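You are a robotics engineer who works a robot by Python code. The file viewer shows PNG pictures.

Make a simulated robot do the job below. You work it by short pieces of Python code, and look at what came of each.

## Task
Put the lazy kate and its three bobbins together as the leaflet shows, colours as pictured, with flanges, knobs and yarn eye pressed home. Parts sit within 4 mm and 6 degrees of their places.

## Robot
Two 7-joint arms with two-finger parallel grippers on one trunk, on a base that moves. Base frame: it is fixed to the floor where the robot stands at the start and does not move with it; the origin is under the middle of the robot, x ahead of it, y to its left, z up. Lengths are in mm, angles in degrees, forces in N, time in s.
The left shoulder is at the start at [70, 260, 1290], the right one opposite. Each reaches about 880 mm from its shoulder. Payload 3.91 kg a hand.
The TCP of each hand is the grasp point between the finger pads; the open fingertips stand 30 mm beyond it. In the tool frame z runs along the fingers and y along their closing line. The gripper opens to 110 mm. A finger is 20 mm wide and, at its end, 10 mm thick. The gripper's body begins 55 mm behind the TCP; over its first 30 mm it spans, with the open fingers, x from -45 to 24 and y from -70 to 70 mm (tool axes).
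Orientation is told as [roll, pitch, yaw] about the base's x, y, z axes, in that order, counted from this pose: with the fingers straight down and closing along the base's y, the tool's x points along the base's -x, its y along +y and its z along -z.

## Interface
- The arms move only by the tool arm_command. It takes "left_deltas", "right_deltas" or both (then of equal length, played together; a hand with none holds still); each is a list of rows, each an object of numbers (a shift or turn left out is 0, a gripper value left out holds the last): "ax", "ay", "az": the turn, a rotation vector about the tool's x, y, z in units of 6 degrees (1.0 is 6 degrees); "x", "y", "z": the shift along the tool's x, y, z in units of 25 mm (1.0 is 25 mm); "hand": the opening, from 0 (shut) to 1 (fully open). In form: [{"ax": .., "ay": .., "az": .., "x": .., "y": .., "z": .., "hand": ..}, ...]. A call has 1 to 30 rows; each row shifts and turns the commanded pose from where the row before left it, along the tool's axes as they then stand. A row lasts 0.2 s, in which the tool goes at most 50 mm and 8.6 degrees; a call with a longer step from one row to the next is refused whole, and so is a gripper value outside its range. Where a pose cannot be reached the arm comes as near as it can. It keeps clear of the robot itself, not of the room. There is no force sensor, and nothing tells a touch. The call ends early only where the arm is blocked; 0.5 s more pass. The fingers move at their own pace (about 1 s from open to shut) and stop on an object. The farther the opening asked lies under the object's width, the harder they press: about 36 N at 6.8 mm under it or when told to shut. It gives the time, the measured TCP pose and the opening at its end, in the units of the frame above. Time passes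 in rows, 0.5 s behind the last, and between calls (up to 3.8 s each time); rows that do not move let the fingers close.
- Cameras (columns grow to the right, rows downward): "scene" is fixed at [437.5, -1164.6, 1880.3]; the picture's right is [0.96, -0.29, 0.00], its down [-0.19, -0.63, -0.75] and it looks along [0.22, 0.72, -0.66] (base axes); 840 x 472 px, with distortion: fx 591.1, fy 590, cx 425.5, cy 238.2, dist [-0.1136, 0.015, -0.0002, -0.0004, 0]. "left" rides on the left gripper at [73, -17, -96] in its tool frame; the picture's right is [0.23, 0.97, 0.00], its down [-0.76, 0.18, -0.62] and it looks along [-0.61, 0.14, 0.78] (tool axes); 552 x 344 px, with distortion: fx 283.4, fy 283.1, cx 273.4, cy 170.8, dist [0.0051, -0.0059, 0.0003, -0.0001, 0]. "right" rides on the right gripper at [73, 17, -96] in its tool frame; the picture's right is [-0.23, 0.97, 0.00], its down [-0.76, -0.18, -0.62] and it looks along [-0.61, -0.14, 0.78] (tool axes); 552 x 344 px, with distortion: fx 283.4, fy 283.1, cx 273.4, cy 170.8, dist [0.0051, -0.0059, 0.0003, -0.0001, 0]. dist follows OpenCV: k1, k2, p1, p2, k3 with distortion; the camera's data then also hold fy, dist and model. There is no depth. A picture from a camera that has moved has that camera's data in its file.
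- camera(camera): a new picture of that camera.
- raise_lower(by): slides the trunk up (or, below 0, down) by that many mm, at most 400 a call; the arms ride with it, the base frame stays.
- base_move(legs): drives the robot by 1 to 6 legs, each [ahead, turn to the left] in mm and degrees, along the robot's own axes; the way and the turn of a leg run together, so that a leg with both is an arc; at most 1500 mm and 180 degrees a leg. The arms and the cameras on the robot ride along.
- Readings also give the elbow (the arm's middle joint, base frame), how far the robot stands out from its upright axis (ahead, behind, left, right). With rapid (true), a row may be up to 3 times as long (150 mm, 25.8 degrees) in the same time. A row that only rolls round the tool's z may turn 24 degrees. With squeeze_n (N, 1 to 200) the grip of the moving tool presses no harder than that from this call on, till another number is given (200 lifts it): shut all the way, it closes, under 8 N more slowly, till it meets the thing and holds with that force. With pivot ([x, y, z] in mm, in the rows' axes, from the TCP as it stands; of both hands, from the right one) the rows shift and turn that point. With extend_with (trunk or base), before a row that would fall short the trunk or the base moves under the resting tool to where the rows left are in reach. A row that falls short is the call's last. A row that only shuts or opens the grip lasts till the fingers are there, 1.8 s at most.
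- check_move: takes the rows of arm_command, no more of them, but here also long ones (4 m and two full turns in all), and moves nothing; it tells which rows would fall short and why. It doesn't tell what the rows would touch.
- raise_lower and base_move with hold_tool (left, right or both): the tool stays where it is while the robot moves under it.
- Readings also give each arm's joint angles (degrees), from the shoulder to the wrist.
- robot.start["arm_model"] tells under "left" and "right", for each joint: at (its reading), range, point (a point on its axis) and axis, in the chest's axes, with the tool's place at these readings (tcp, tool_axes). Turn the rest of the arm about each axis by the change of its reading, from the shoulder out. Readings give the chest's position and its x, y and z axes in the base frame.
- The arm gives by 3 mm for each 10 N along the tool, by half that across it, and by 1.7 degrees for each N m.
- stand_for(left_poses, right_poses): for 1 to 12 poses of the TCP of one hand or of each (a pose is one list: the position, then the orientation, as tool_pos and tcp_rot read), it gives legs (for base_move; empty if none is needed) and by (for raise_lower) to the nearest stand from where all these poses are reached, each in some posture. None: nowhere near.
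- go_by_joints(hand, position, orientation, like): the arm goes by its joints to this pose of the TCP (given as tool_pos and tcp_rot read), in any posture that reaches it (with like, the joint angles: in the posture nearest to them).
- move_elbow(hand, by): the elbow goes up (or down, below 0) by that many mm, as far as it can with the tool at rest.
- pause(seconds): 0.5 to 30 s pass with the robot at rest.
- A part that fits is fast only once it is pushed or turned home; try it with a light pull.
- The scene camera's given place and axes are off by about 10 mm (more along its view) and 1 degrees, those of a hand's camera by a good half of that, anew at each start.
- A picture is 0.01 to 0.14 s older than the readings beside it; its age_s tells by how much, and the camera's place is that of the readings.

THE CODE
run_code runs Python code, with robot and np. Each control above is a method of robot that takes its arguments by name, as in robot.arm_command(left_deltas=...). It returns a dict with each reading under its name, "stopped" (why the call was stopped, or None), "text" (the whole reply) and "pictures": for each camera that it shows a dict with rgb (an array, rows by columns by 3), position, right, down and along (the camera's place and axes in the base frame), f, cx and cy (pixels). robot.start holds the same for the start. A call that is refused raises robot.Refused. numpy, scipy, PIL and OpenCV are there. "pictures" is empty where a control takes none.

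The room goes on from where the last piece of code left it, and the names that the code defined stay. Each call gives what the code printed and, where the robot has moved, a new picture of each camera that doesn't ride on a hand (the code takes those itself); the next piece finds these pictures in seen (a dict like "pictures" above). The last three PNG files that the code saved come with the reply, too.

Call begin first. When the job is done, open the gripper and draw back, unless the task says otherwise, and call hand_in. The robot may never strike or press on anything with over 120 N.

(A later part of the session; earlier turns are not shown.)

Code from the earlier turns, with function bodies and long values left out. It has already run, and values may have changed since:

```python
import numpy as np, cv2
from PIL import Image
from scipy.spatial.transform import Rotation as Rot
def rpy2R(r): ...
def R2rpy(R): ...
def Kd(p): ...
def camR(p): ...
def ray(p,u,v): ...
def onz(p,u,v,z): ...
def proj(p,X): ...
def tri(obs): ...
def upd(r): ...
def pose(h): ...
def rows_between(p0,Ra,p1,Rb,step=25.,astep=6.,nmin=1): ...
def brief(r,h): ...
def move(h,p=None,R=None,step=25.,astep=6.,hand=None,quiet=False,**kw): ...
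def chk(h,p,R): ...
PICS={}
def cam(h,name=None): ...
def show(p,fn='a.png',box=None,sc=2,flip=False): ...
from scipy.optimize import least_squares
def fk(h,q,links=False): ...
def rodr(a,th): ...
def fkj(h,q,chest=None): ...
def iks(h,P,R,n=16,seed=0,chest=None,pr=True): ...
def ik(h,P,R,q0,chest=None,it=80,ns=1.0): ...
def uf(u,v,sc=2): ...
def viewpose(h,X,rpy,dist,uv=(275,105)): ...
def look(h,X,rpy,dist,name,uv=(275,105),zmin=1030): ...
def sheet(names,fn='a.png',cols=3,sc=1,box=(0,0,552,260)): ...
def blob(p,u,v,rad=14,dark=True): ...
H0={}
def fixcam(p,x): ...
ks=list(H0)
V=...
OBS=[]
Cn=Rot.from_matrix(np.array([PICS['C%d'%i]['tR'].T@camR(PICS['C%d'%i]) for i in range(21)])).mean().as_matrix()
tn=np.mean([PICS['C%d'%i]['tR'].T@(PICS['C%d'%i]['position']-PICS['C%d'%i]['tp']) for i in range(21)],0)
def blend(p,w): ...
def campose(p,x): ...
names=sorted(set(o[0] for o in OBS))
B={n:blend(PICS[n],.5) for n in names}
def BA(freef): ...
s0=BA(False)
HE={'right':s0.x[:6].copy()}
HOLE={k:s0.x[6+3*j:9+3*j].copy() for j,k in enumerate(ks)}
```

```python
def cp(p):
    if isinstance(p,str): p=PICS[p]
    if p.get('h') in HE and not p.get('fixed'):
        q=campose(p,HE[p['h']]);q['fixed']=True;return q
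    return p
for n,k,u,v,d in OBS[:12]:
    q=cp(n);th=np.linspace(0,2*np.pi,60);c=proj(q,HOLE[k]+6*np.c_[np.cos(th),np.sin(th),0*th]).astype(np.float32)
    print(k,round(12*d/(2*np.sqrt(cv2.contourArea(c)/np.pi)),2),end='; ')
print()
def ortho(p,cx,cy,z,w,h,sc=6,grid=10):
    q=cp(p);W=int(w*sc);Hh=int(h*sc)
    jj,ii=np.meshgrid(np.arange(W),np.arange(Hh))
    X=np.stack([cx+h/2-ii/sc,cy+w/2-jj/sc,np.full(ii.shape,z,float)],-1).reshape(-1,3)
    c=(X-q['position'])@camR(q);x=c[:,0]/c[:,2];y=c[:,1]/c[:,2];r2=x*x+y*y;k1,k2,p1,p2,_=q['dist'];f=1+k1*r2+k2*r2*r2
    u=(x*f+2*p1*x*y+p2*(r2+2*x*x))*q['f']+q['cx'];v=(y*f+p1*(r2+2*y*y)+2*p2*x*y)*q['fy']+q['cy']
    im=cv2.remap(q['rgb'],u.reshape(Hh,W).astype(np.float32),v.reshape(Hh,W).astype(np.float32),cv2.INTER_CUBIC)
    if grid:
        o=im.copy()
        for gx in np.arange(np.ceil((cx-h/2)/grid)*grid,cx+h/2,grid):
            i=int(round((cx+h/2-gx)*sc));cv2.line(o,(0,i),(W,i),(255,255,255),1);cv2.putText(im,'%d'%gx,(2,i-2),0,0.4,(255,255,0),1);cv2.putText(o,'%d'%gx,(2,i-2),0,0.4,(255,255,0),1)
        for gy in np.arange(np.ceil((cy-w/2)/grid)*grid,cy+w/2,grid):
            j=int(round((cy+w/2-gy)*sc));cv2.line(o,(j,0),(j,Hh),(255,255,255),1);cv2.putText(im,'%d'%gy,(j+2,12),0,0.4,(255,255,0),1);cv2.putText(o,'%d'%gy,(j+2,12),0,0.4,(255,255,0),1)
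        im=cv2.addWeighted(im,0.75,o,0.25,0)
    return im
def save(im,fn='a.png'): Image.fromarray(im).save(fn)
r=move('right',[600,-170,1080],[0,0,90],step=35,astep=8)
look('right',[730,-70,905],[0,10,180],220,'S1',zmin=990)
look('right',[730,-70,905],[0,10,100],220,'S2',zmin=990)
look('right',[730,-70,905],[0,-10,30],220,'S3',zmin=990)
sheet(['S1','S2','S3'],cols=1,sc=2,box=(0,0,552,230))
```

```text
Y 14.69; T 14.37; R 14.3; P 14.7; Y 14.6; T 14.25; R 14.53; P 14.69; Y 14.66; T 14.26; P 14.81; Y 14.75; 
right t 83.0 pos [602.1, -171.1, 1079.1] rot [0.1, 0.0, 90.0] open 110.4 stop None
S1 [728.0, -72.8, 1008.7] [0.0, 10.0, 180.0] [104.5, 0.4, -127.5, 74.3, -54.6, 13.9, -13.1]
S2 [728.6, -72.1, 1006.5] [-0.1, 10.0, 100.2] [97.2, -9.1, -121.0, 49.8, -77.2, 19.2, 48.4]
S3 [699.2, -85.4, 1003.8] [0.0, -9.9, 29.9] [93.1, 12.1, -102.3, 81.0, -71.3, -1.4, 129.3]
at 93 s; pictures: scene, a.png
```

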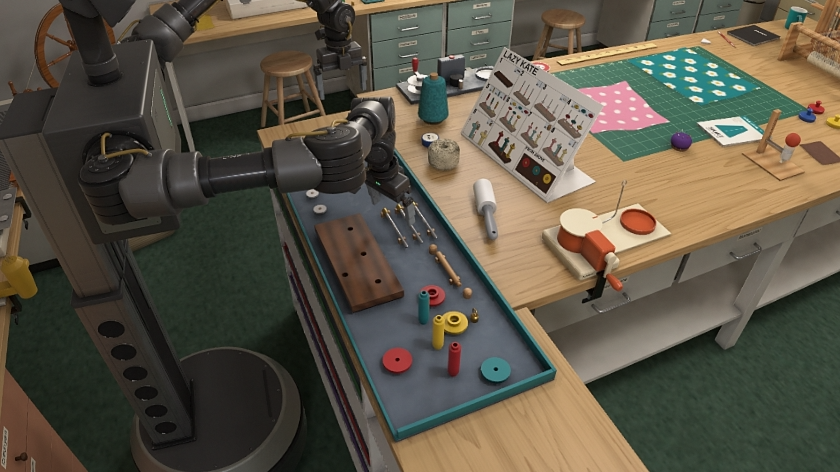

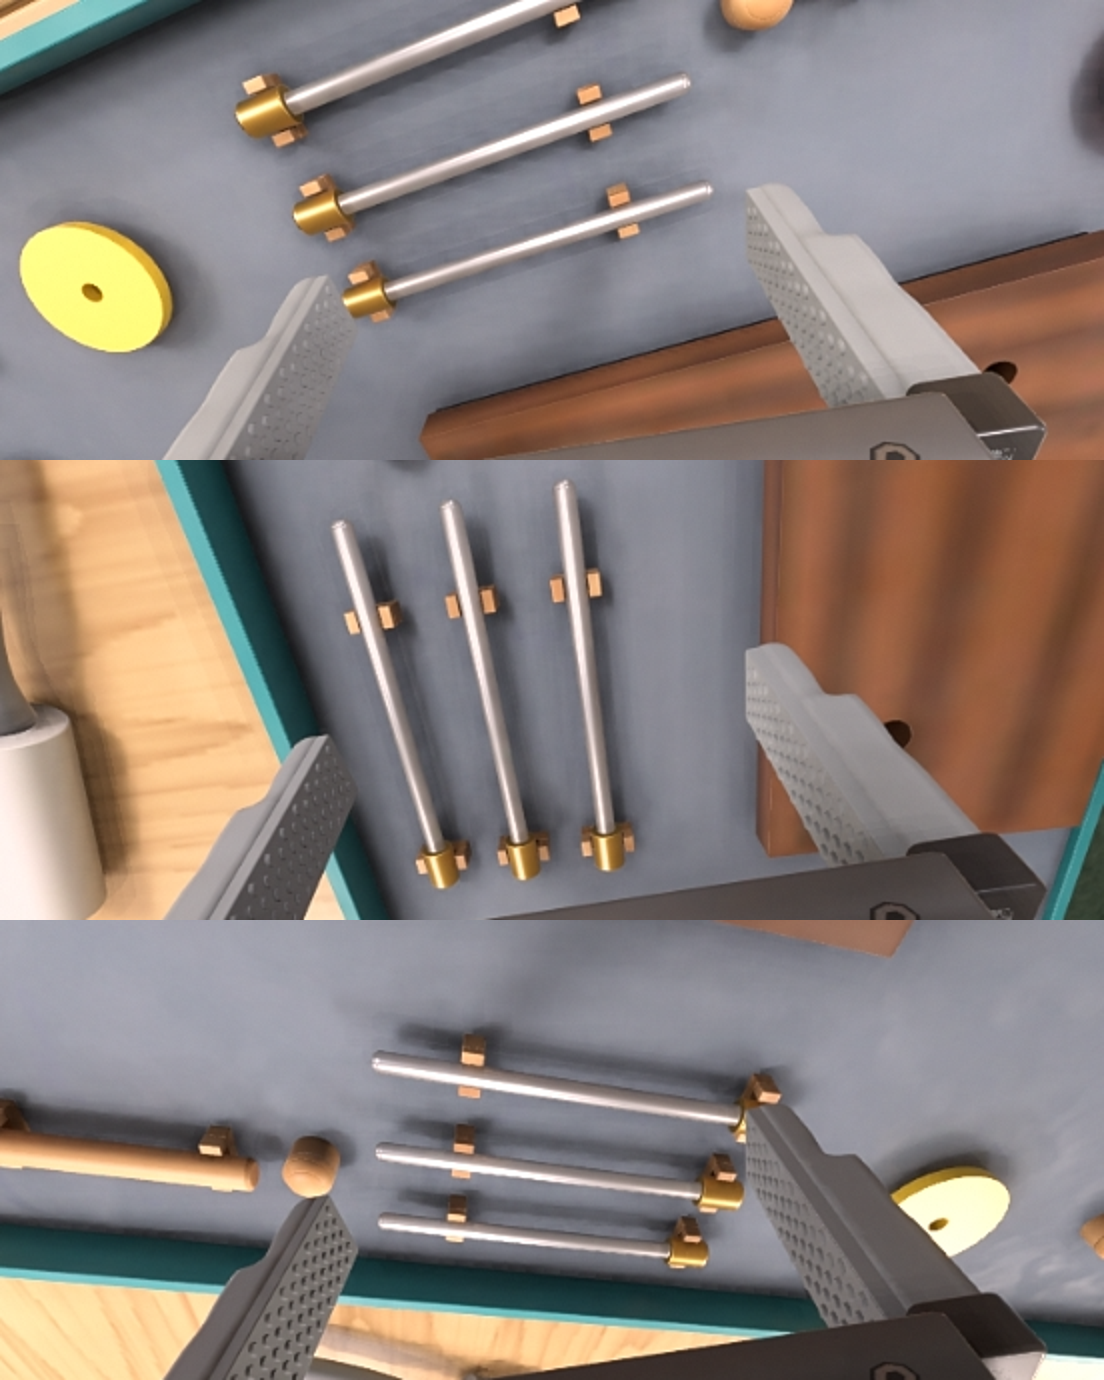

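```python
def T2(*a,sc=2):
    return tri([(cp(n),(u+.5)/sc-.5,(v+.5)/sc-.5) for n,u,v in a])
print('tip1',T2(('S1',711,189),('S2',564,483-460),('S3',375,1060-920)))
print('tip2',T2(('S1',688,81),('S2',448,504-460),('S3',378,1151-920)))
print('tip3',T2(('S2',340,523-460),('S3',381,1221-920)))
print('neck1',T2(('S1',385,294),('S2',605,835-460),('S3',741,1117-920)))
print('neck2',T2(('S1',337,204),('S2',520,845-460),('S3',703,1190-920)))
print('neck3',T2(('S1',285,105),('S2',436,852-460),('S3',672,1251-920)))
print('end2',T2(('S1',298,218),('S2',526,872-460),('S3',740,1194-920)))
print('yel top flange hole',T2(('S1',92,292),('S3',938,1223-920)))
r=move('right',[720,-150,1060],[0,0,90],step=35,astep=8)
look('right',[770,-270,905],[0,10,150],240,'P1',zmin=990)
look('right',[770,-270,905],[0,5,230],240,'P2',zmin=990)
look('right',[720,-420,930],[0,0,230],270,'P3',zmin=1040)
look('right',[720,-420,930],[0,0,170],270,'P4',zmin=1040)
look('right',[720,-420,930],[0,0,100],270,'P5',zmin=1040)
look('right',[720,-420,930],[0,-20,30],300,'P6',zmin=1040)
sheet(['P1','P2','P3'],cols=1,sc=2,box=(0,0,552,230));sheet(['P4','P5','P6'],'b.png',cols=1,sc=2,box=(0,0,552,230))
```

```text
tip1 (array([ 720.73, -134.76,  902.42]), [0.68, 0.88, 0.28])
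tip2 (array([ 760.92, -130.03,  902.6 ]), [0.54, 0.93, 0.45])
tip3 (array([ 800.01, -125.1 ,  903.13]), [0.45, 0.45])
neck1 (array([705.05,   5.53, 903.51]), [0.74, 1.16, 0.5])
neck2 (array([745.19,  11.89, 900.8 ]), [0.76, 1.25, 0.53])
neck3 (array([784.61,  15.37, 902.18]), [0.36, 0.47, 0.2])
end2 (array([743.24,  29.81, 899.7 ]), [0.02, 0.08, 0.08])
yel top flange hole (array([731.72, 133.11, 902.37]), [0.21, 0.21])
right t 95.1 pos [718.7, -150.3, 1058.1] rot [-0.1, 0.0, 90.0] open 110.4 stop None
P1 [772.5, -276.4, 1028.0] [0.0, 9.9, 149.9] [104.4, 18.3, -127.8, 67.4, -62.1, 15.2, -9.1]
P2 [785.6, -260.4, 1027.4] [0.0, 4.8, -130.0] [101.5, 15.7, -127.1, 54.5, -62.0, 29.1, -96.5]
P3 [748.2, -393.5, 1076.7] [0.3, 0.1, -130.0] [108.6, 27.3, -131.2, 58.5, -70.0, 30.5, -109.4]
P4 [761.2, -434.3, 1073.5] [0.0, -0.2, 170.0] [103.2, 24.7, -129.3, 39.2, -77.6, 33.7, -66.0]
P5 [719.5, -461.3, 1077.0] [-0.1, 0.0, 100.1] [107.8, 36.9, -123.4, 59.1, -77.7, 23.5, 10.5]
P6 [621.8, -466.3, 1075.0] [0.1, -19.9, 29.8] [108.0, 69.2, -107.8, 102.5, -67.9, 4.8, 94.4]
at 111 s; pictures: scene, a.png, b.png
```

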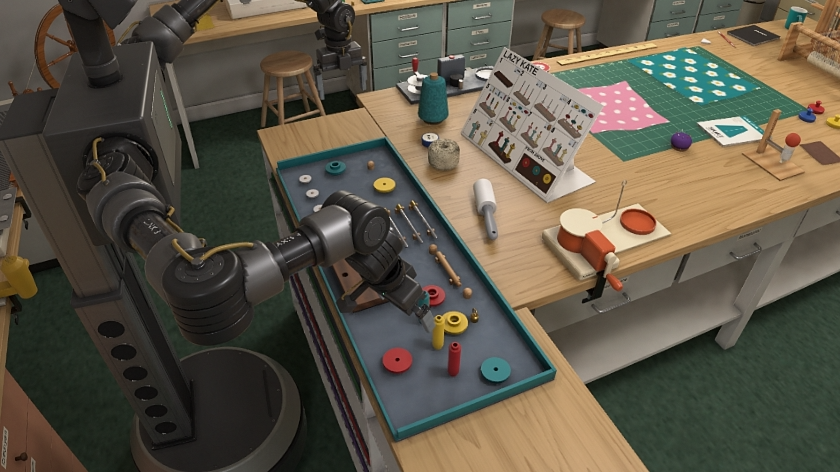

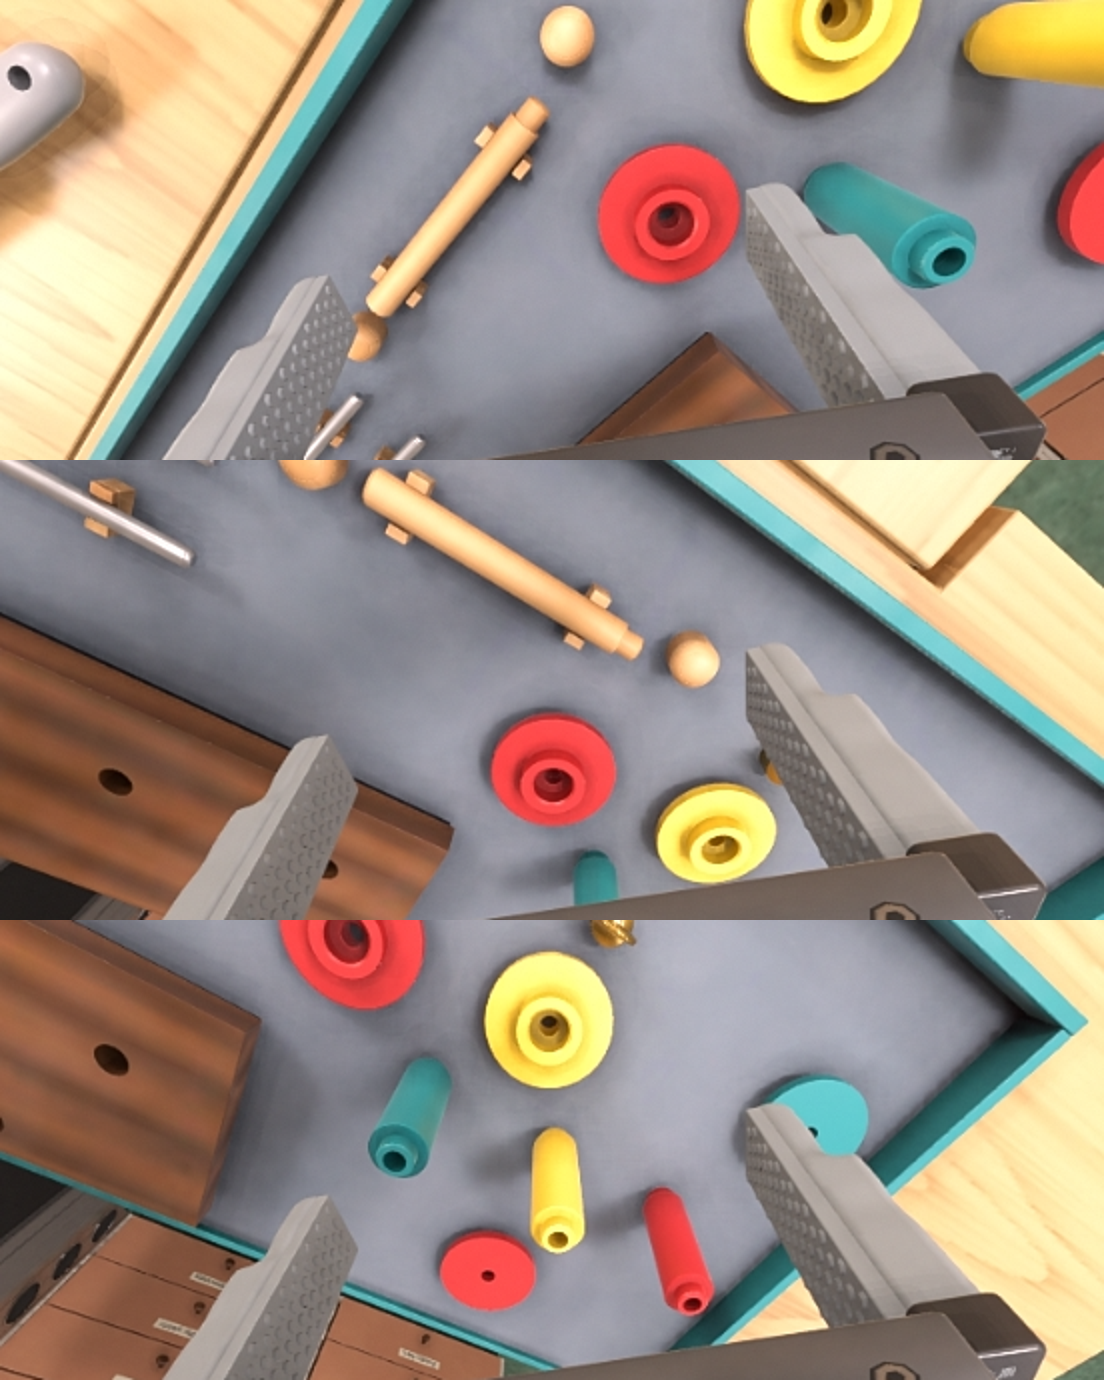

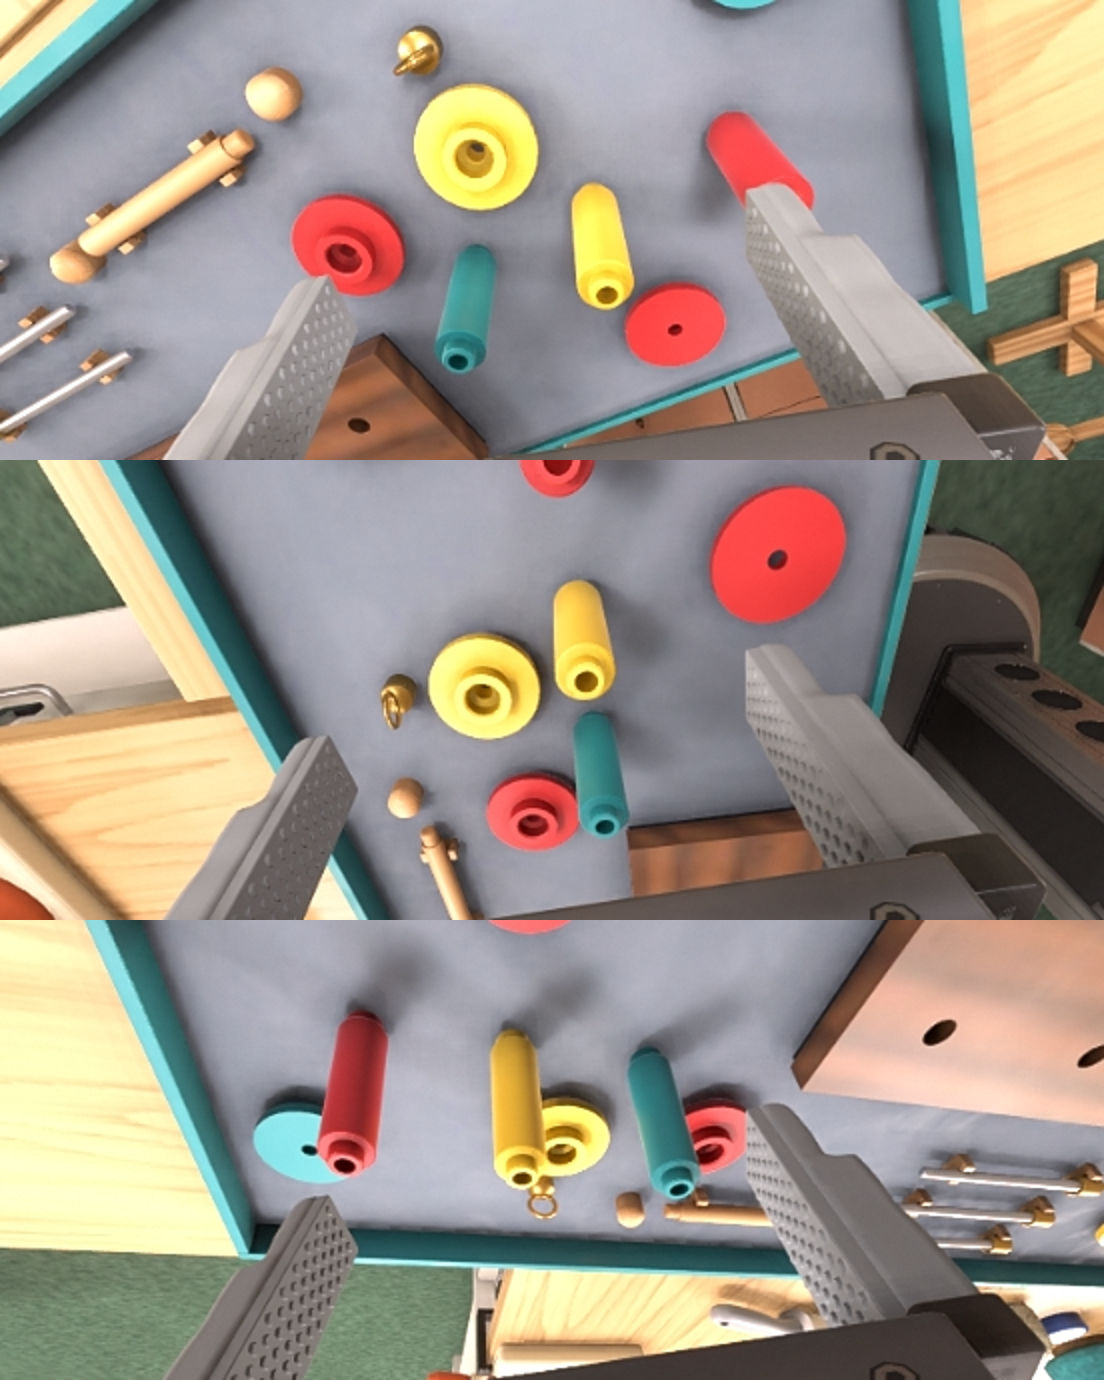

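```python
print('teal core top',T2(('P1',947,261),('P3',394,1160-920),('P4',458,361),('P5',604,824-460),('P6',679,1189-920)))
print('yel core top',T2(('P3',557,1239-920),('P4',607,293),('P5',586,680-460),('P6',522,1177-920)))
print('red core top',T2(('P3',692,1303-920),('P6',345,1165-920)))
print('red lower hub top',T2(('P1',672,224),('P2',553,786-460),('P4',345,258),('P5',533,822-460)))
print('yel lower hub top',T2(('P2',719,849-460),('P3',549,1030-920),('P4',475,159),('P5',485,696-460)))
print('red upper',T2(('P3',488,1275-920),('P4',675,329),('P5',777,559-460)))
print('teal upper',T2(('P3',812,1132-920),('P6',310,1150-920)))
print('post tip',T2(('P1',538,102),('P2',640,651-460),('P4',249,140),('P6',666,1211-920)))
print('post foot',T2(('P1',375,311),('P2',366,484-460),('S3',255,1176-920)))
print('knob A',T2(('P1',567,37),('P2',693,659-460),('P4',273,94),('P5',405,798-460),('P6',630,1210-920)))
print('knob B',T2(('P1',365,336),('P4',75,262),('S3',311,1166-920)))
print('eye ring',T2(('P4',411,63),('P5',392,711-460),('P6',542,1205-920)))
print('base corner top',T2(('P1',708,360),('P2',446,848-460),('P3',243,1036-920),('P4',381,355),('P6',801,1089-920)))
print('base corner bot',T2(('P1',708,334),('P2',454,828-460),('P3',261,1018-920),('P4',384,336),('P6',793,1058-920)))
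print('tray corner',T2(('P3',1085,1021-920),('P6',240,1262-920)))
```

```text
teal core top (array([ 692.29, -365.36,  981.46]), [1.15, 0.28, 0.18, 1.15, 0.03])
yel core top (array([ 701.01, -440.17,  981.19]), [0.71, 0.3, 0.51, 0.26])
red core top (array([ 709.41, -514.89,  981.51]), [0.19, 0.19])
red lower hub top (array([ 730.08, -307.38,  910.81]), [1.15, 0.49, 0.17, 1.35])
yel lower hub top (array([ 751.62, -397.25,  910.37]), [0.36, 0.36, 0.41, 0.41])
red upper (array([ 607.91, -459.09,  903.49]), [0.17, 0.09, 0.09])
teal upper (array([ 793.16, -541.14,  902.27]), [0.96, 0.96])
post tip (array([ 800.74, -297.56,  902.74]), [1.16, 1.06, 1.41, 0.6])
post foot (array([ 786.45, -177.4 ,  904.29]), [0.66, 0.49, 0.55])
knob A (array([ 811.63, -320.41,  897.42]), [1.33, 0.43, 0.25, 0.86, 0.24])
knob B (array([ 780.98, -157.23,  897.19]), [0.98, 1.21, 0.27])
eye ring (array([ 801.12, -392.62,  913.32]), [1.14, 0.68, 1.11])
base corner top (array([ 667.96, -286.17,  914.96]), [5.67, 1.15, 1.77, 3.75, 1.96])
base corner bot (array([ 667.17, -286.74,  893.99]), [1.7, 1.66, 1.69, 0.56, 0.84])
tray corner (array([ 902.94, -586.12,  916.87]), [0.96, 0.96])
at 111 s; pictures: none, as the robot has not moved
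```

```python
print(chk('left',[520,480,1180],[0,0,-80]))
r=move('left',[520,480,1180],[0,0,-80],step=35)
r=move('right',[600,-200,1100],[0,-20,60],step=35,astep=8)
look('right',[560,150,895],[0,-15,70],280,'W1',zmin=990)
look('right',[660,200,895],[0,-30,50],300,'W2',zmin=990)
look('right',[540,110,895],[0,-42,80],230,'W3',zmin=960)
sheet(['W1','W2','W3'],cols=1,sc=2,box=(0,0,552,230))
```

```text
every row is in reach
left t 113.3 pos [519.1, 478.2, 1177.2] rot [-0.1, 0.0, -79.8] open 110.1 stop None
right t 116.2 pos [598.2, -201.0, 1097.9] rot [0.0, -20.0, 59.9] open 110.4 stop None
W1 [525.4, 77.8, 1034.2] [-0.1, -15.1, 70.1] [100.4, -2.7, -101.9, 106.3, -63.5, -3.0, 128.9]
W2 [567.4, 103.9, 1019.6] [0.1, -29.9, 50.0] [94.7, -1.8, -102.3, 105.4, -59.3, -23.3, 143.3]
W3 [521.6, 21.5, 961.5] [-0.3, -42.0, 79.8] [79.2, 23.3, -107.1, 117.5, -30.5, -22.8, 86.9]
at 123 s; pictures: scene, a.png
```

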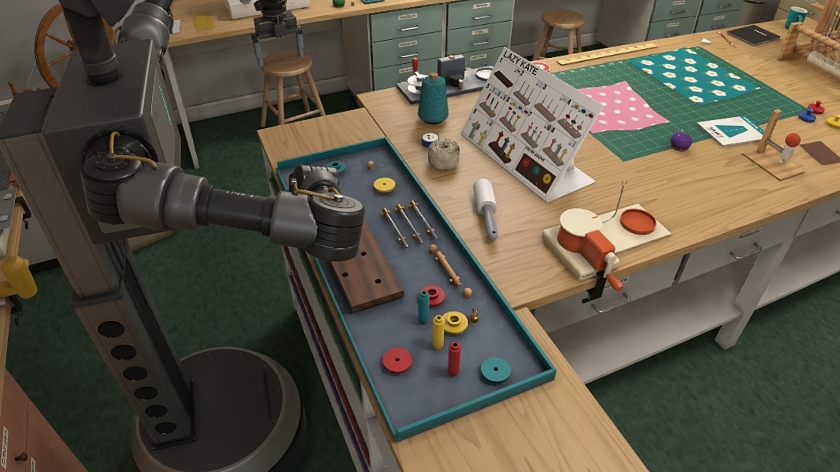

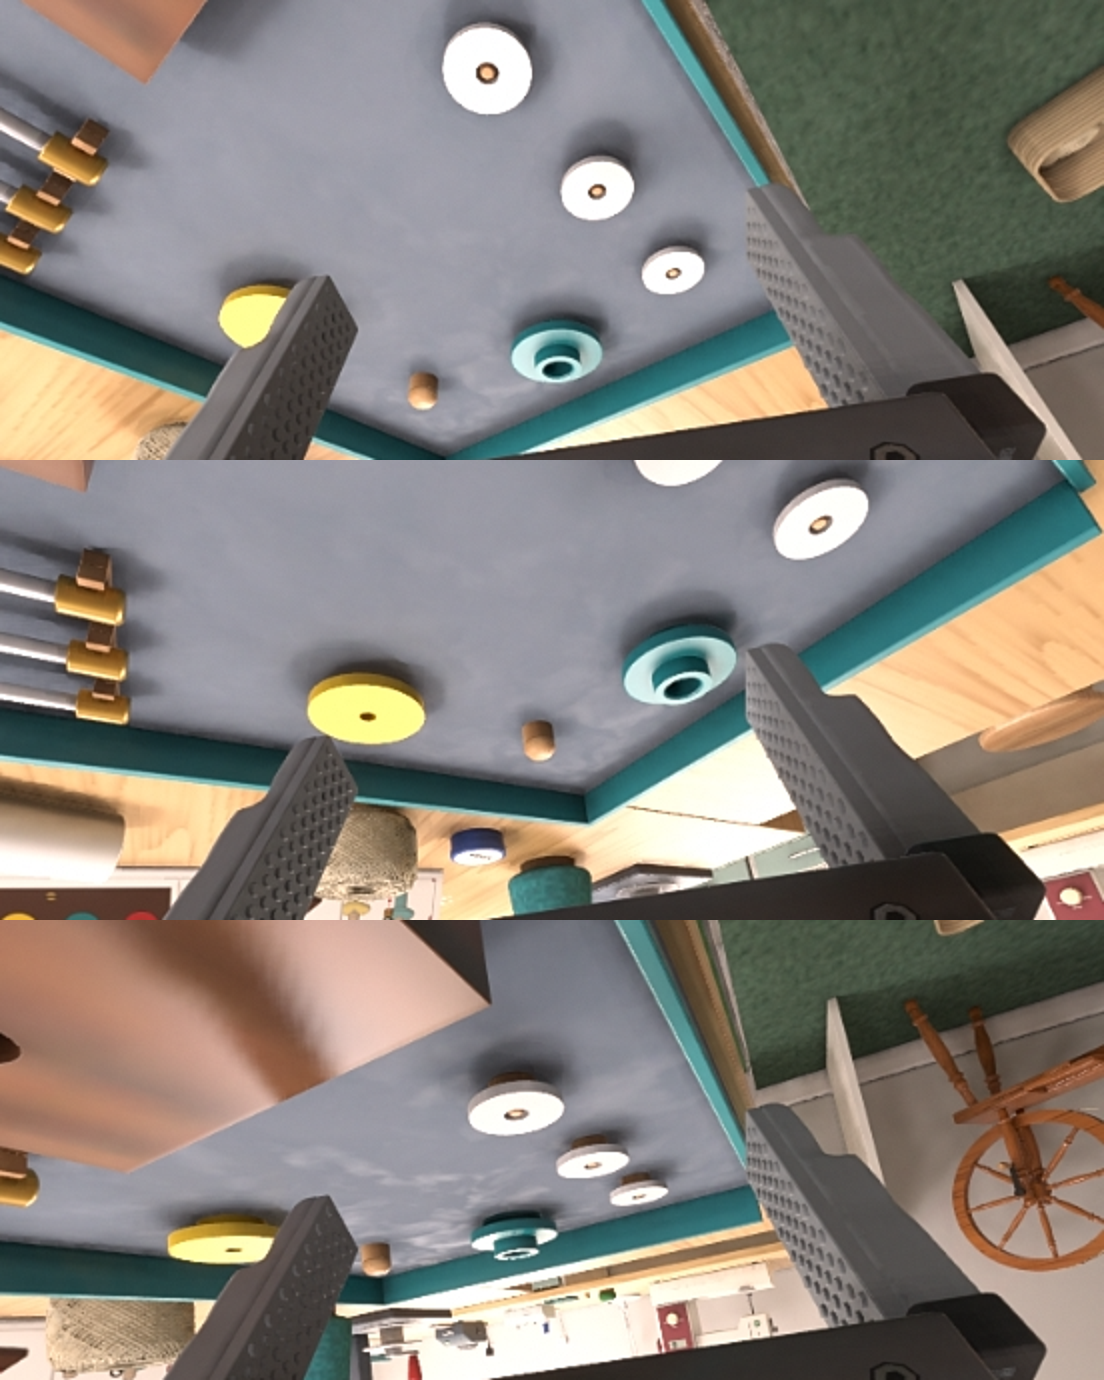

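```python
print('washer1',T2(('W1',487,73),('W3',516,1113-920)))
print('washer2',T2(('W1',597,191),('W3',593,1165-920)))
print('washer3',T2(('W1',673,272),('W2',820,524-460),('W3',639,1194-920)))
print('teal hub top',T2(('W1',558,368),('W2',682,687-460),('W3',516,1255-920)))
print('yel upper',T2(('W2',367,716-460),('W3',234,1250-920),('S1',92,292)))
print('knob C',T2(('W1',423,390),('W2',538,741-460),('W3',375,1259-920)))
print('tray inner floor corner',T2(('W2',585,795-460),('W3',384,1291-920)),T2(('W2',588,822-460),('W3',384,1311-920)))
r=move('right',[560,-50,1050],[0,-38,20],step=35,astep=8)
print(r['right_joint angles'])
look('left',[540,-50,1080],[0,-40,-80],330,'LG',zmin=1050)
show(PICS['LG'],flip=True,box=(100,0,450,230),sc=4)
```

```text
washer1 (array([540.79,  80.  , 898.89]), [0.23, 0.23])
washer2 (array([532.05, 154.71, 899.11]), [0.17, 0.17])
washer3 (array([523.4 , 231.4 , 897.39]), [0.55, 0.56, 0.01])
teal hub top (array([615.28, 254.55, 912.93]), [0.2, 0.78, 0.74])
yel upper (array([731.86, 132.85, 902.59]), [0.2, 0.02, 0.17])
knob C (array([719.34, 242.04, 896.57]), [0.53, 0.61, 0.3])
tray inner floor corner (array([768.77, 325.53, 903.29]), [3.69, 3.69]) (array([780.87, 338.21, 919.4 ]), [2.51, 2.51])
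right t 124.9 pos [554.0, -37.9, 1032.3] rot [0.5, -38.6, 31.5] open 110.4 stop None
[84.6, 14.7, -94.8, 130.5, -82.9, -46.2, 171.4]
LG [493.4, 125.6, 1196.3] [0.3, -40.0, -80.0] [124.0, 47.5, -110.9, 139.5, -36.4, 7.4, 109.4]
at 129 s; pictures: scene, a.png
```

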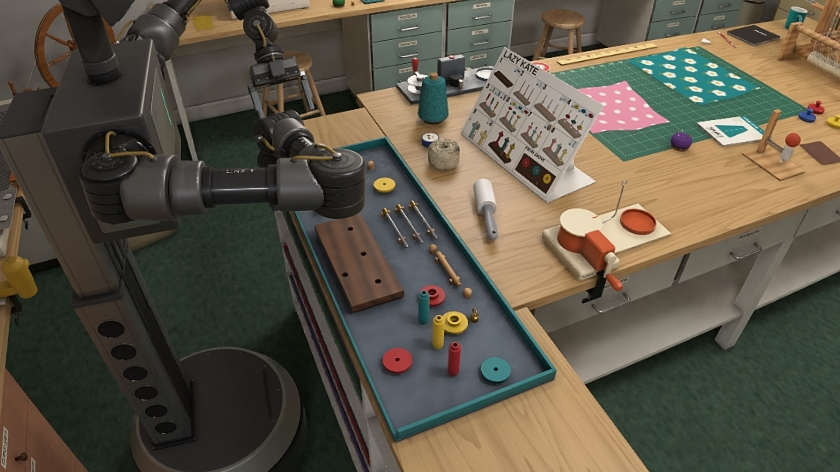

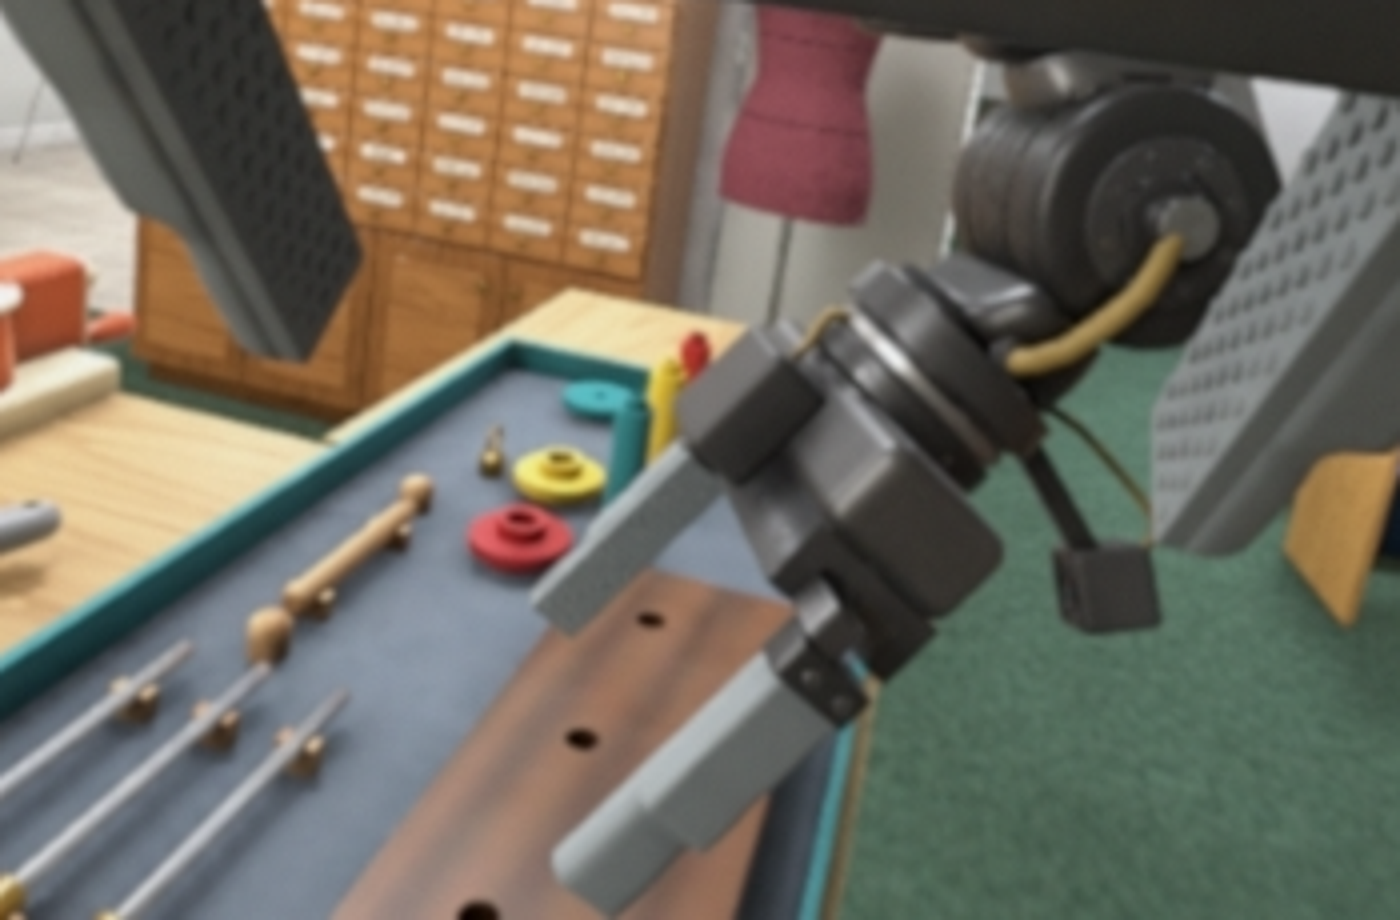

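```python
def G2P(G,rpy,gz=20,gx=0): return np.array(G,float)-rpy2R(rpy)@np.array([gx,0,gz])
for cz in (1295,1420):
  print('=== chest',cz)
  for nm,G,o in [('Y low',[621,-243,920],[0,-38,15]),('Y hi',[621,-243,1080],[0,-38,15]),('R low',[598,-44,920],[0,-38,15]),('R hi',[598,-44,1080],[0,-38,15]),('wash3',[523,231,897],[0,-38,20]),('tealfl',[615,254,900],[0,-38,20]),('spin pick',[750,-40,902],[0,45,-83.3])]:
    print(nm);o=iks('right',G2P(G,o),o,n=10,chest=[100,0,cz,0])
```

```text
=== chest 1295
Y low
   [ 54.  50. -73. 122. -56. -51. 120.] margin 22 elbow [ 390. -532. 1148.]
   [ 70.  51. -97. 122. -44. -50. 124.] margin 22 elbow [ 416. -534. 1204.]
   [  9.  -1.  -8. 122.  53. -95. -59.] margin 20 elbow [ 259. -247.  926.]
   [ 99. -23. 141. 122.  58. -51. 158.] margin 0 elbow [ 526. -133. 1328.]
Y hi
   [ 107.   47. -109.  135.  -64.  -32.  157.] margin 9 elbow [ 439. -518. 1368.]
   [-56. 141.  43. 134. -41. -32. 157.] margin 6 elbow [ 436. -483. 1450.]
   [126. -22. 140. 135.  60. -32. 153.] margin 1 elbow [ 473. -133. 1486.]
R low
   [ 17.   9. -43. 118.  -9. -92.  39.] margin 23 elbow [ 305. -296.  942.]
   [ 14.   3. -32. 118. -32. -92.  50.] margin 23 elbow [ 290. -265.  935.]
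   [  87.    6. -117.  116.  -68.  -52. -176.] margin 16 elbow [ 548. -273. 1260.]
R hi
   [ 116.    3. -117.  128.  -66.  -30. -162.] margin 16 elbow [ 516. -255. 1450.]
wash3
   [ 37. -17. -83.  84.   3. -89.  64.] margin 6 elbow [ 385. -120. 1015.]
tealfl
   [ 45. -22. -72.  64. -18. -75.  75.] margin 1 elbow [ 414.  -88. 1061.]
spin pick
   [  75.    7.  -97.   34.  -53.   40. -152.] margin 30 elbow [ 535. -277. 1193.]
   [ 58.  -6.  37.  19. -64. -81. 134.] margin 17 elbow [ 503. -238. 1114.]
=== chest 1420
Y low
   [ 18.  41. -46. 105. -27. -51.  69.] margin 39 elbow [ 285. -489. 1140.]
   [ 45.  48. -88. 106. -15. -48.  89.] margin 38 elbow [ 367. -520. 1226.]
   [  0.   8.   4. 104. -40. -62.  26.] margin 31 elbow [ 203. -312. 1045.]
Y hi
   [ 77.  50. -97. 126. -53. -47. 134.] margin 18 elbow [ 427. -532. 1357.]
   [  11.    4.  -11.  126.   44. -101.  -44.] margin 14 elbow [ 272. -279. 1055.]
   [104. -22. 140. 126.  61. -48. 155.] margin 1 elbow [ 522. -134. 1486.]
R low
   [ 43.  22. -86. 101. -22. -69.  96.] margin 43 elbow [ 417. -371. 1154.]
   [  55.   19. -100.  100.  -31.  -66.  119.] margin 42 elbow [ 467. -356. 1204.]
   [ 21.  17. -63. 101.   9. -70.  43.] margin 40 elbow [ 314. -344. 1079.]
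   [  7.   3. -45. 100.  30. -66.  -0.] margin 26 elbow [ 235. -261. 1046.]
R hi
   [ 21.   8. -45. 122.   2. -98.  31.] margin 17 elbow [ 324. -290. 1074.]
   [ 37.  16. -73. 121.  46. -99.  17.] margin 16 elbow [ 399. -335. 1127.]
   [  94.    4. -120.  120.  -69.  -48. -169.] margin 15 elbow [ 549. -258. 1434.]
wash3
   [ 33. -18. -92.  64.   8. -69.  68.] margin 5 elbow [ 361. -115. 1126.]
tealfl
spin pick
at 129 s; pictures: none, as the robot has not moved
```

```python
def move(h,p=None,R=None,step=25.,astep=6.,hand=None,quiet=False,**kw):
    p0,Ra=pose(h)
    p=p0 if p is None else np.array(p,float)
    if R is None: R=Ra
    R=np.array(R,float)
    if R.shape==(3,): R=rpy2R(R)
    rows=rows_between(p0,Ra,p,R,step,astep)
    if hand is not None: rows[0]['hand']=float(hand)/110
    for i in range(0,len(rows),30):
        r=upd(robot.arm_command(**{h+'_deltas':rows[i:i+30]},**kw))
        P,RR=pose(h)
        if r['stopped'] or 'short' in r['text']: break
    e=np.linalg.norm(P-p);ea=np.degrees(Rot.from_matrix(RR@R.T).magnitude())
    if not quiet or r['stopped']: brief(r,h)
    if r['stopped'] or e>7 or ea>2.5:
        print(r['text']);raise RuntimeError('move short %.1f mm %.1f deg'%(e,ea))
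    return r
r=move('left',[520,300,1196],[0,-10,-80],step=35,astep=8)
r=move('right',[560,-60,1100],[0,-10,70],step=35,astep=8)
r=move('right',[520,-500,1150],[0,-10,70],step=40,astep=8)
V=[([0,0,-90],260,(275,105)),([0,0,-45],230,(275,110)),([0,-20,-50],330,(275,90)),([0,15,-90],240,(275,105)),([0,0,-135],330,(230,80)),([0,0,-160],220,(275,110)),([0,20,-180],260,(275,100)),([0,0,-180],350,(320,80)),([0,0,-225],240,(275,100)),([0,0,-260],330,(240,90)),([0,0,-200],280,(300,70)),([0,10,-130],300,(300,120)),([0,-20,-90],290,(275,110))]
for i,(o,d,uv) in enumerate(V): look('left',[595,-140,916],o,d,'D%d'%i,uv,zmin=1005)
sheet(['D%d'%i for i in range(13)])
```

```text
left t 131.1 pos [519.8, 300.8, 1192.0] rot [-0.2, -10.3, -79.8] open 110.1 stop None
right t 133.5 pos [558.4, -60.1, 1100.6] rot [0.3, -10.2, 69.8] open 110.4 stop None
right t 136.5 pos [520.0, -498.6, 1152.5] rot [-0.1, -9.8, 70.1] open 110.4 stop None
D0 [580.5, -106.8, 1056.1] [0.1, 0.0, -90.2] [112.0, -19.3, -118.0, 78.1, -58.8, 27.2, 99.7]
D1 [572.5, -126.9, 1028.0] [0.0, 0.1, -45.2] [104.7, -21.7, -112.9, 72.5, -66.6, 21.5, 140.7]
D2 [505.8, -58.8, 1095.5] [0.1, -19.7, -49.9] [111.2, -1.9, -101.1, 118.8, -63.2, -5.9, 161.6]
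D3 left hand would fall short: row 6, 7 (row 6: joint 2, 5 at its end (1 is at the shoulder); short by 17.0 mm and 7.0 degrees; no clear posture reaches the last pose from here; it does with the tool turned by [-21.0, -21.0, -5.0] degrees about the base axes; with extend_with the robot looks for a place from which the rows are in reach)
D4 left hand would fall short: row 10, 11 (row 10: the arm would meet the robot's body; short by 8.0 mm and 4.0 degrees; no clear posture reaches the last pose from here; it does with the base 100.0 mm ahead and 0.0 to the left; it does with the tool turned by [0.0, -15.0, 0.0] degrees about the base axes; with extend_with the robot looks for a place from which the rows are in reach)
D5 [614.1, -124.9, 1018.5] [0.4, -0.1, -160.1] [102.5, -23.2, -117.0, 61.2, -66.1, 25.1, 17.0]
D6 [576.4, -129.3, 1061.7] [-0.1, 20.0, 179.8] [112.1, -23.1, -112.2, 86.2, -67.2, 3.4, 19.4]
D7 [628.0, -75.8, 1141.9] [0.3, 0.2, -179.9] [116.6, -15.3, -112.6, 68.5, -71.2, 34.5, -5.3]
D8 left hand would fall short: row 4, 5, 6 (row 4: the arm would meet the robot's body; short by 14.0 mm and 5.0 degrees; no clear posture reaches the last pose from here; it does with the base 100.0 mm ahead and 0.0 to the left; it does with the tool turned by [-11.0, -11.0, 0.0] degrees about the base axes; with extend_with the robot looks for a place from which the rows are in reach)
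D9 left hand would fall short: row 5, 6, 7, 8, 9, 10, 11 (row 5: the arm would meet the robot's body; short by 12.0 mm and 7.0 degrees; no clear posture reaches the last pose from here; it does with the tool turned by [-17.0, -25.0, 0.0] degrees about the base axes; with extend_with the robot looks for a place from which the rows are in reach)
D10 [613.0, -115.7, 1085.8] [-0.4, -0.1, 160.2] [112.5, -22.2, -117.9, 65.6, -64.6, 33.7, -19.6]
D11 [583.1, -89.7, 1092.1] [-0.1, 9.9, -130.1] [114.2, -21.0, -112.3, 77.6, -73.2, 23.4, 56.7]
D12 [577.8, -35.8, 1051.8] [0.0, -20.0, -89.8] [97.6, 8.6, -99.3, 100.9, -60.5, 4.7, 94.1]
at 159 s; pictures: scene, a.png
```

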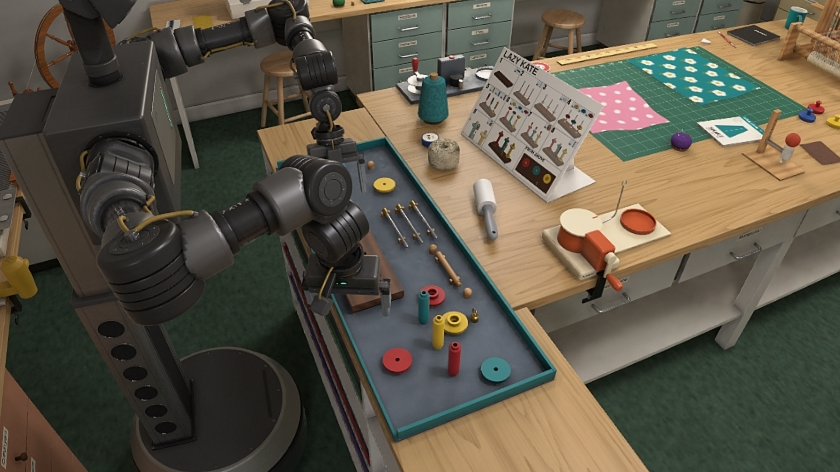

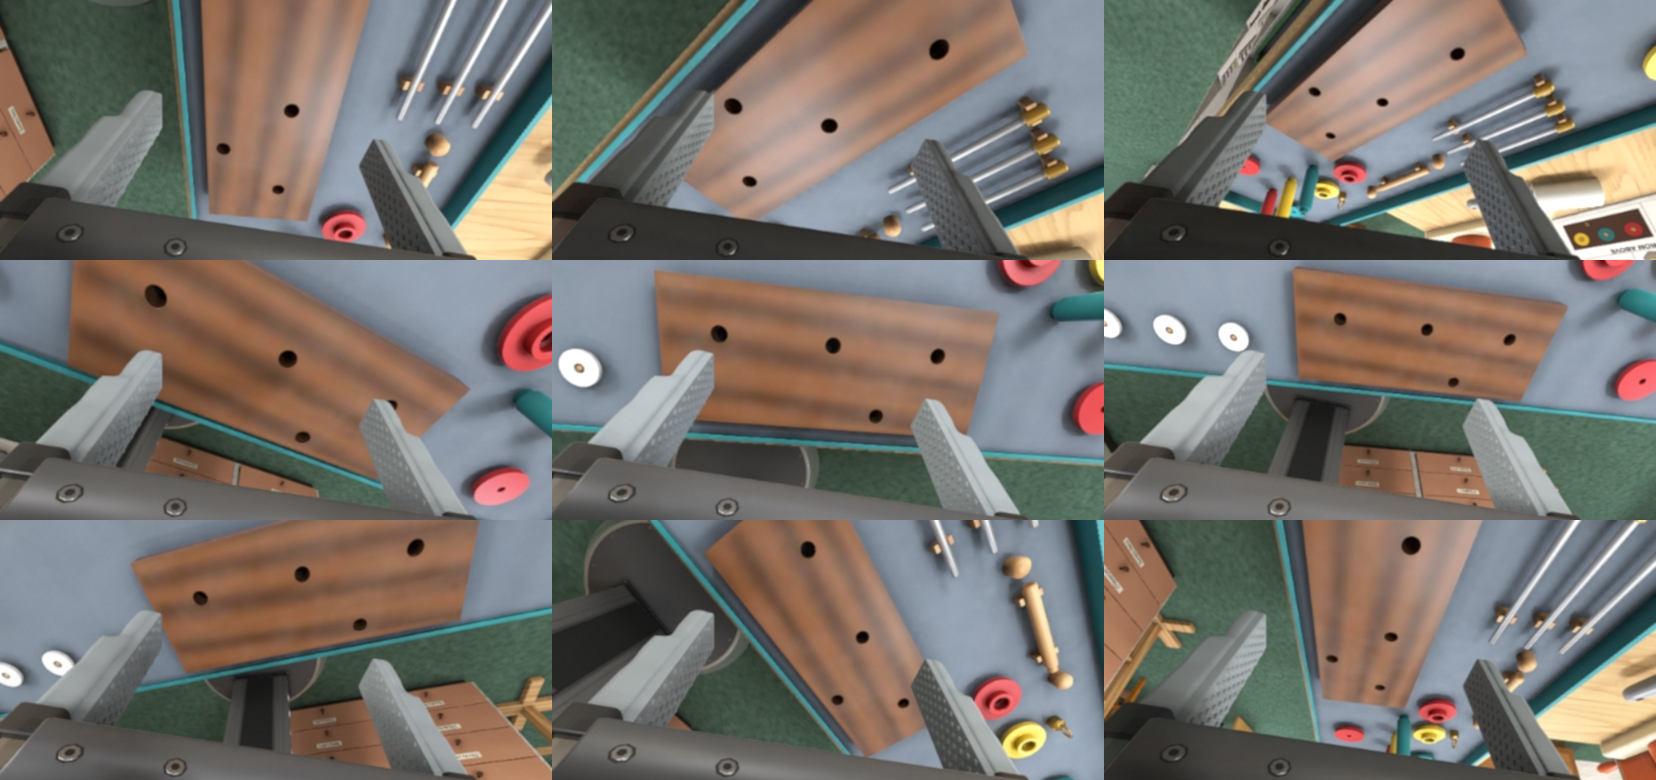

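```python
Dn=[n for n in PICS if n[0]=='D']
NOM={'right':(tn.copy(),Cn.copy())}
NOM['left']=(np.mean([PICS[n]['tR'].T@(PICS[n]['position']-PICS[n]['tp']) for n in Dn],0),Rot.from_matrix(np.array([PICS[n]['tR'].T@camR(PICS[n]) for n in Dn])).mean().as_matrix());print(NOM['left'])
NOM['left']=(np.array([72.5,-17,-95.7]),NOM['left'][1])
def blend(p,w):
    t_,C_=NOM[p['h']];q=dict(p);q['position']=(1-w)*p['position']+w*(p['tp']+p['tR']@t_)
    q['right'],q['down'],q['along']=Rot.from_matrix([camR(p),p['tR']@C_]).mean([1-w,w]).as_matrix().T;return q
OL=[]
for n in Dn:
    p=PICS[n]
    for k in HOLE:
        if (n,k) in [('D5','Y'),('D0','R')]: continue
        u,v=proj(p,HOLE[k])[0];b=blob(p,u,v,17)
        if b and np.hypot(b[0]-u,b[1]-v)<12:
            b=blob(p,b[0],b[1],13) or b;OL.append((n,k,b[0],b[1],b[2]))
print(len(OL))
BL={n:blend(PICS[n],.5) for n in Dn}
for free in (0,1):
    def res(x):
        out=[];F={}
        for i,n in enumerate(Dn):
            d=x[9+6*i:15+6*i];b=dict(BL[n]);dR=Rot.from_rotvec(np.radians(d[3:])).as_matrix()
            b['position']=b['position']+d[:3];b['right'],b['down'],b['along']=(dR@camR(b)).T
            F[n]=fixcam(b,x);out+=list(d[:3]/0.55)+list(d[3:]/0.06)
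        for n,k,u,v,d in OL: out+=list((proj(F[n],HOLE[k]+x[6:9])[0]-[u,v])/0.1)
        return np.r_[out,x[6:9]/(10 if free else 0.01)]
    s=least_squares(res,np.zeros(9+6*len(Dn)),loss='soft_l1',f_scale=2)
    cov=np.linalg.inv(s.jac.T@s.jac);print(s.x[:9],'sd',np.sqrt(np.diag(cov))[:9]);print('pix',np.std(s.fun[6*len(Dn):-3])*.1,'pose',np.std(s.x[9:].reshape(-1,6),0))
    if not free: HE['left']=s.x[:6].copy()
CT={h:(NOM[h][0]+NOM[h][1]@HE[h][:3],NOM[h][1]@Rot.from_rotvec(np.radians(HE[h][3:])).as_matrix()) for h in HE};print(CT)
def toolcam(p):
    q=dict(p);t_,C_=CT[p['h']];q['position']=t_;q['right'],q['down'],q['along']=C_.T;q['fixed']=True;return q
def overlay(q,curves,box=None,sc=4,flip=False,col=(0,255,0)):
    box=box or (0,0,552,344)
    im=cv2.resize(q['rgb'][box[1]:box[3],box[0]:box[2]],None,fx=sc,fy=sc,interpolation=cv2.INTER_CUBIC)
    for c in curves:
        uv=(proj(q,c)-box[:2]+.5)*sc-.5
        if len(uv)==1: cv2.drawMarker(im,tuple(int(round(a)) for a in uv[0]),col,cv2.MARKER_CROSS,9,1)
        else: cv2.polylines(im,[np.round(uv*16).astype(np.int32)],False,col,1,cv2.LINE_AA,4)
    return im[::-1,::-1].copy() if flip else im
def fingers(op): return [np.array([[10,s*op/2,-40],[10,s*op/2,30],[-10,s*op/2,30],[-10,s*op/2,-40]]) for s in(1,-1)]
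save(overlay(toolcam(PICS['C5']),fingers(110.4),(60,70,480,260),3),'a.png');save(overlay(toolcam(PICS['D6']),fingers(110.1),(60,70,480,260),3),'b.png')
```

```text
(array([ 73.1 , -17.05, -95.66]), array([[ 0.23, -0.76, -0.61],
       [ 0.97,  0.18,  0.14],
       [ 0.  , -0.62,  0.78]]))
32
[ 1.44  1.03 -7.85 -0.03  0.35  0.    0.   -0.    0.  ] sd [0.37 0.37 0.21 0.06 0.06 0.04 0.01 0.01 0.01]
pix 0.04787538062983439 pose [0.3  0.26 0.26 0.03 0.02 0.02]
[ 1.62  1.51 -8.49 -0.    0.36  0.01  0.48 -0.03  0.79] sd [0.4  0.84 0.93 0.06 0.06 0.04 0.3  0.28 1.18]
pix 0.04853021469081861 pose [0.26 0.17 0.26 0.02 0.02 0.02]
{'right': (array([  76.96,   20.28, -104.6 ]), array([[-0.22, -0.76, -0.61],
       [ 0.98, -0.17, -0.13],
       [-0.  , -0.62,  0.78]])), 'left': (array([  76.82,  -16.53, -102.48]), array([[ 0.23, -0.76, -0.61],
       [ 0.97,  0.18,  0.15],
       [-0.  , -0.62,  0.78]]))}
at 159 s; pictures: a.png, b.png
```

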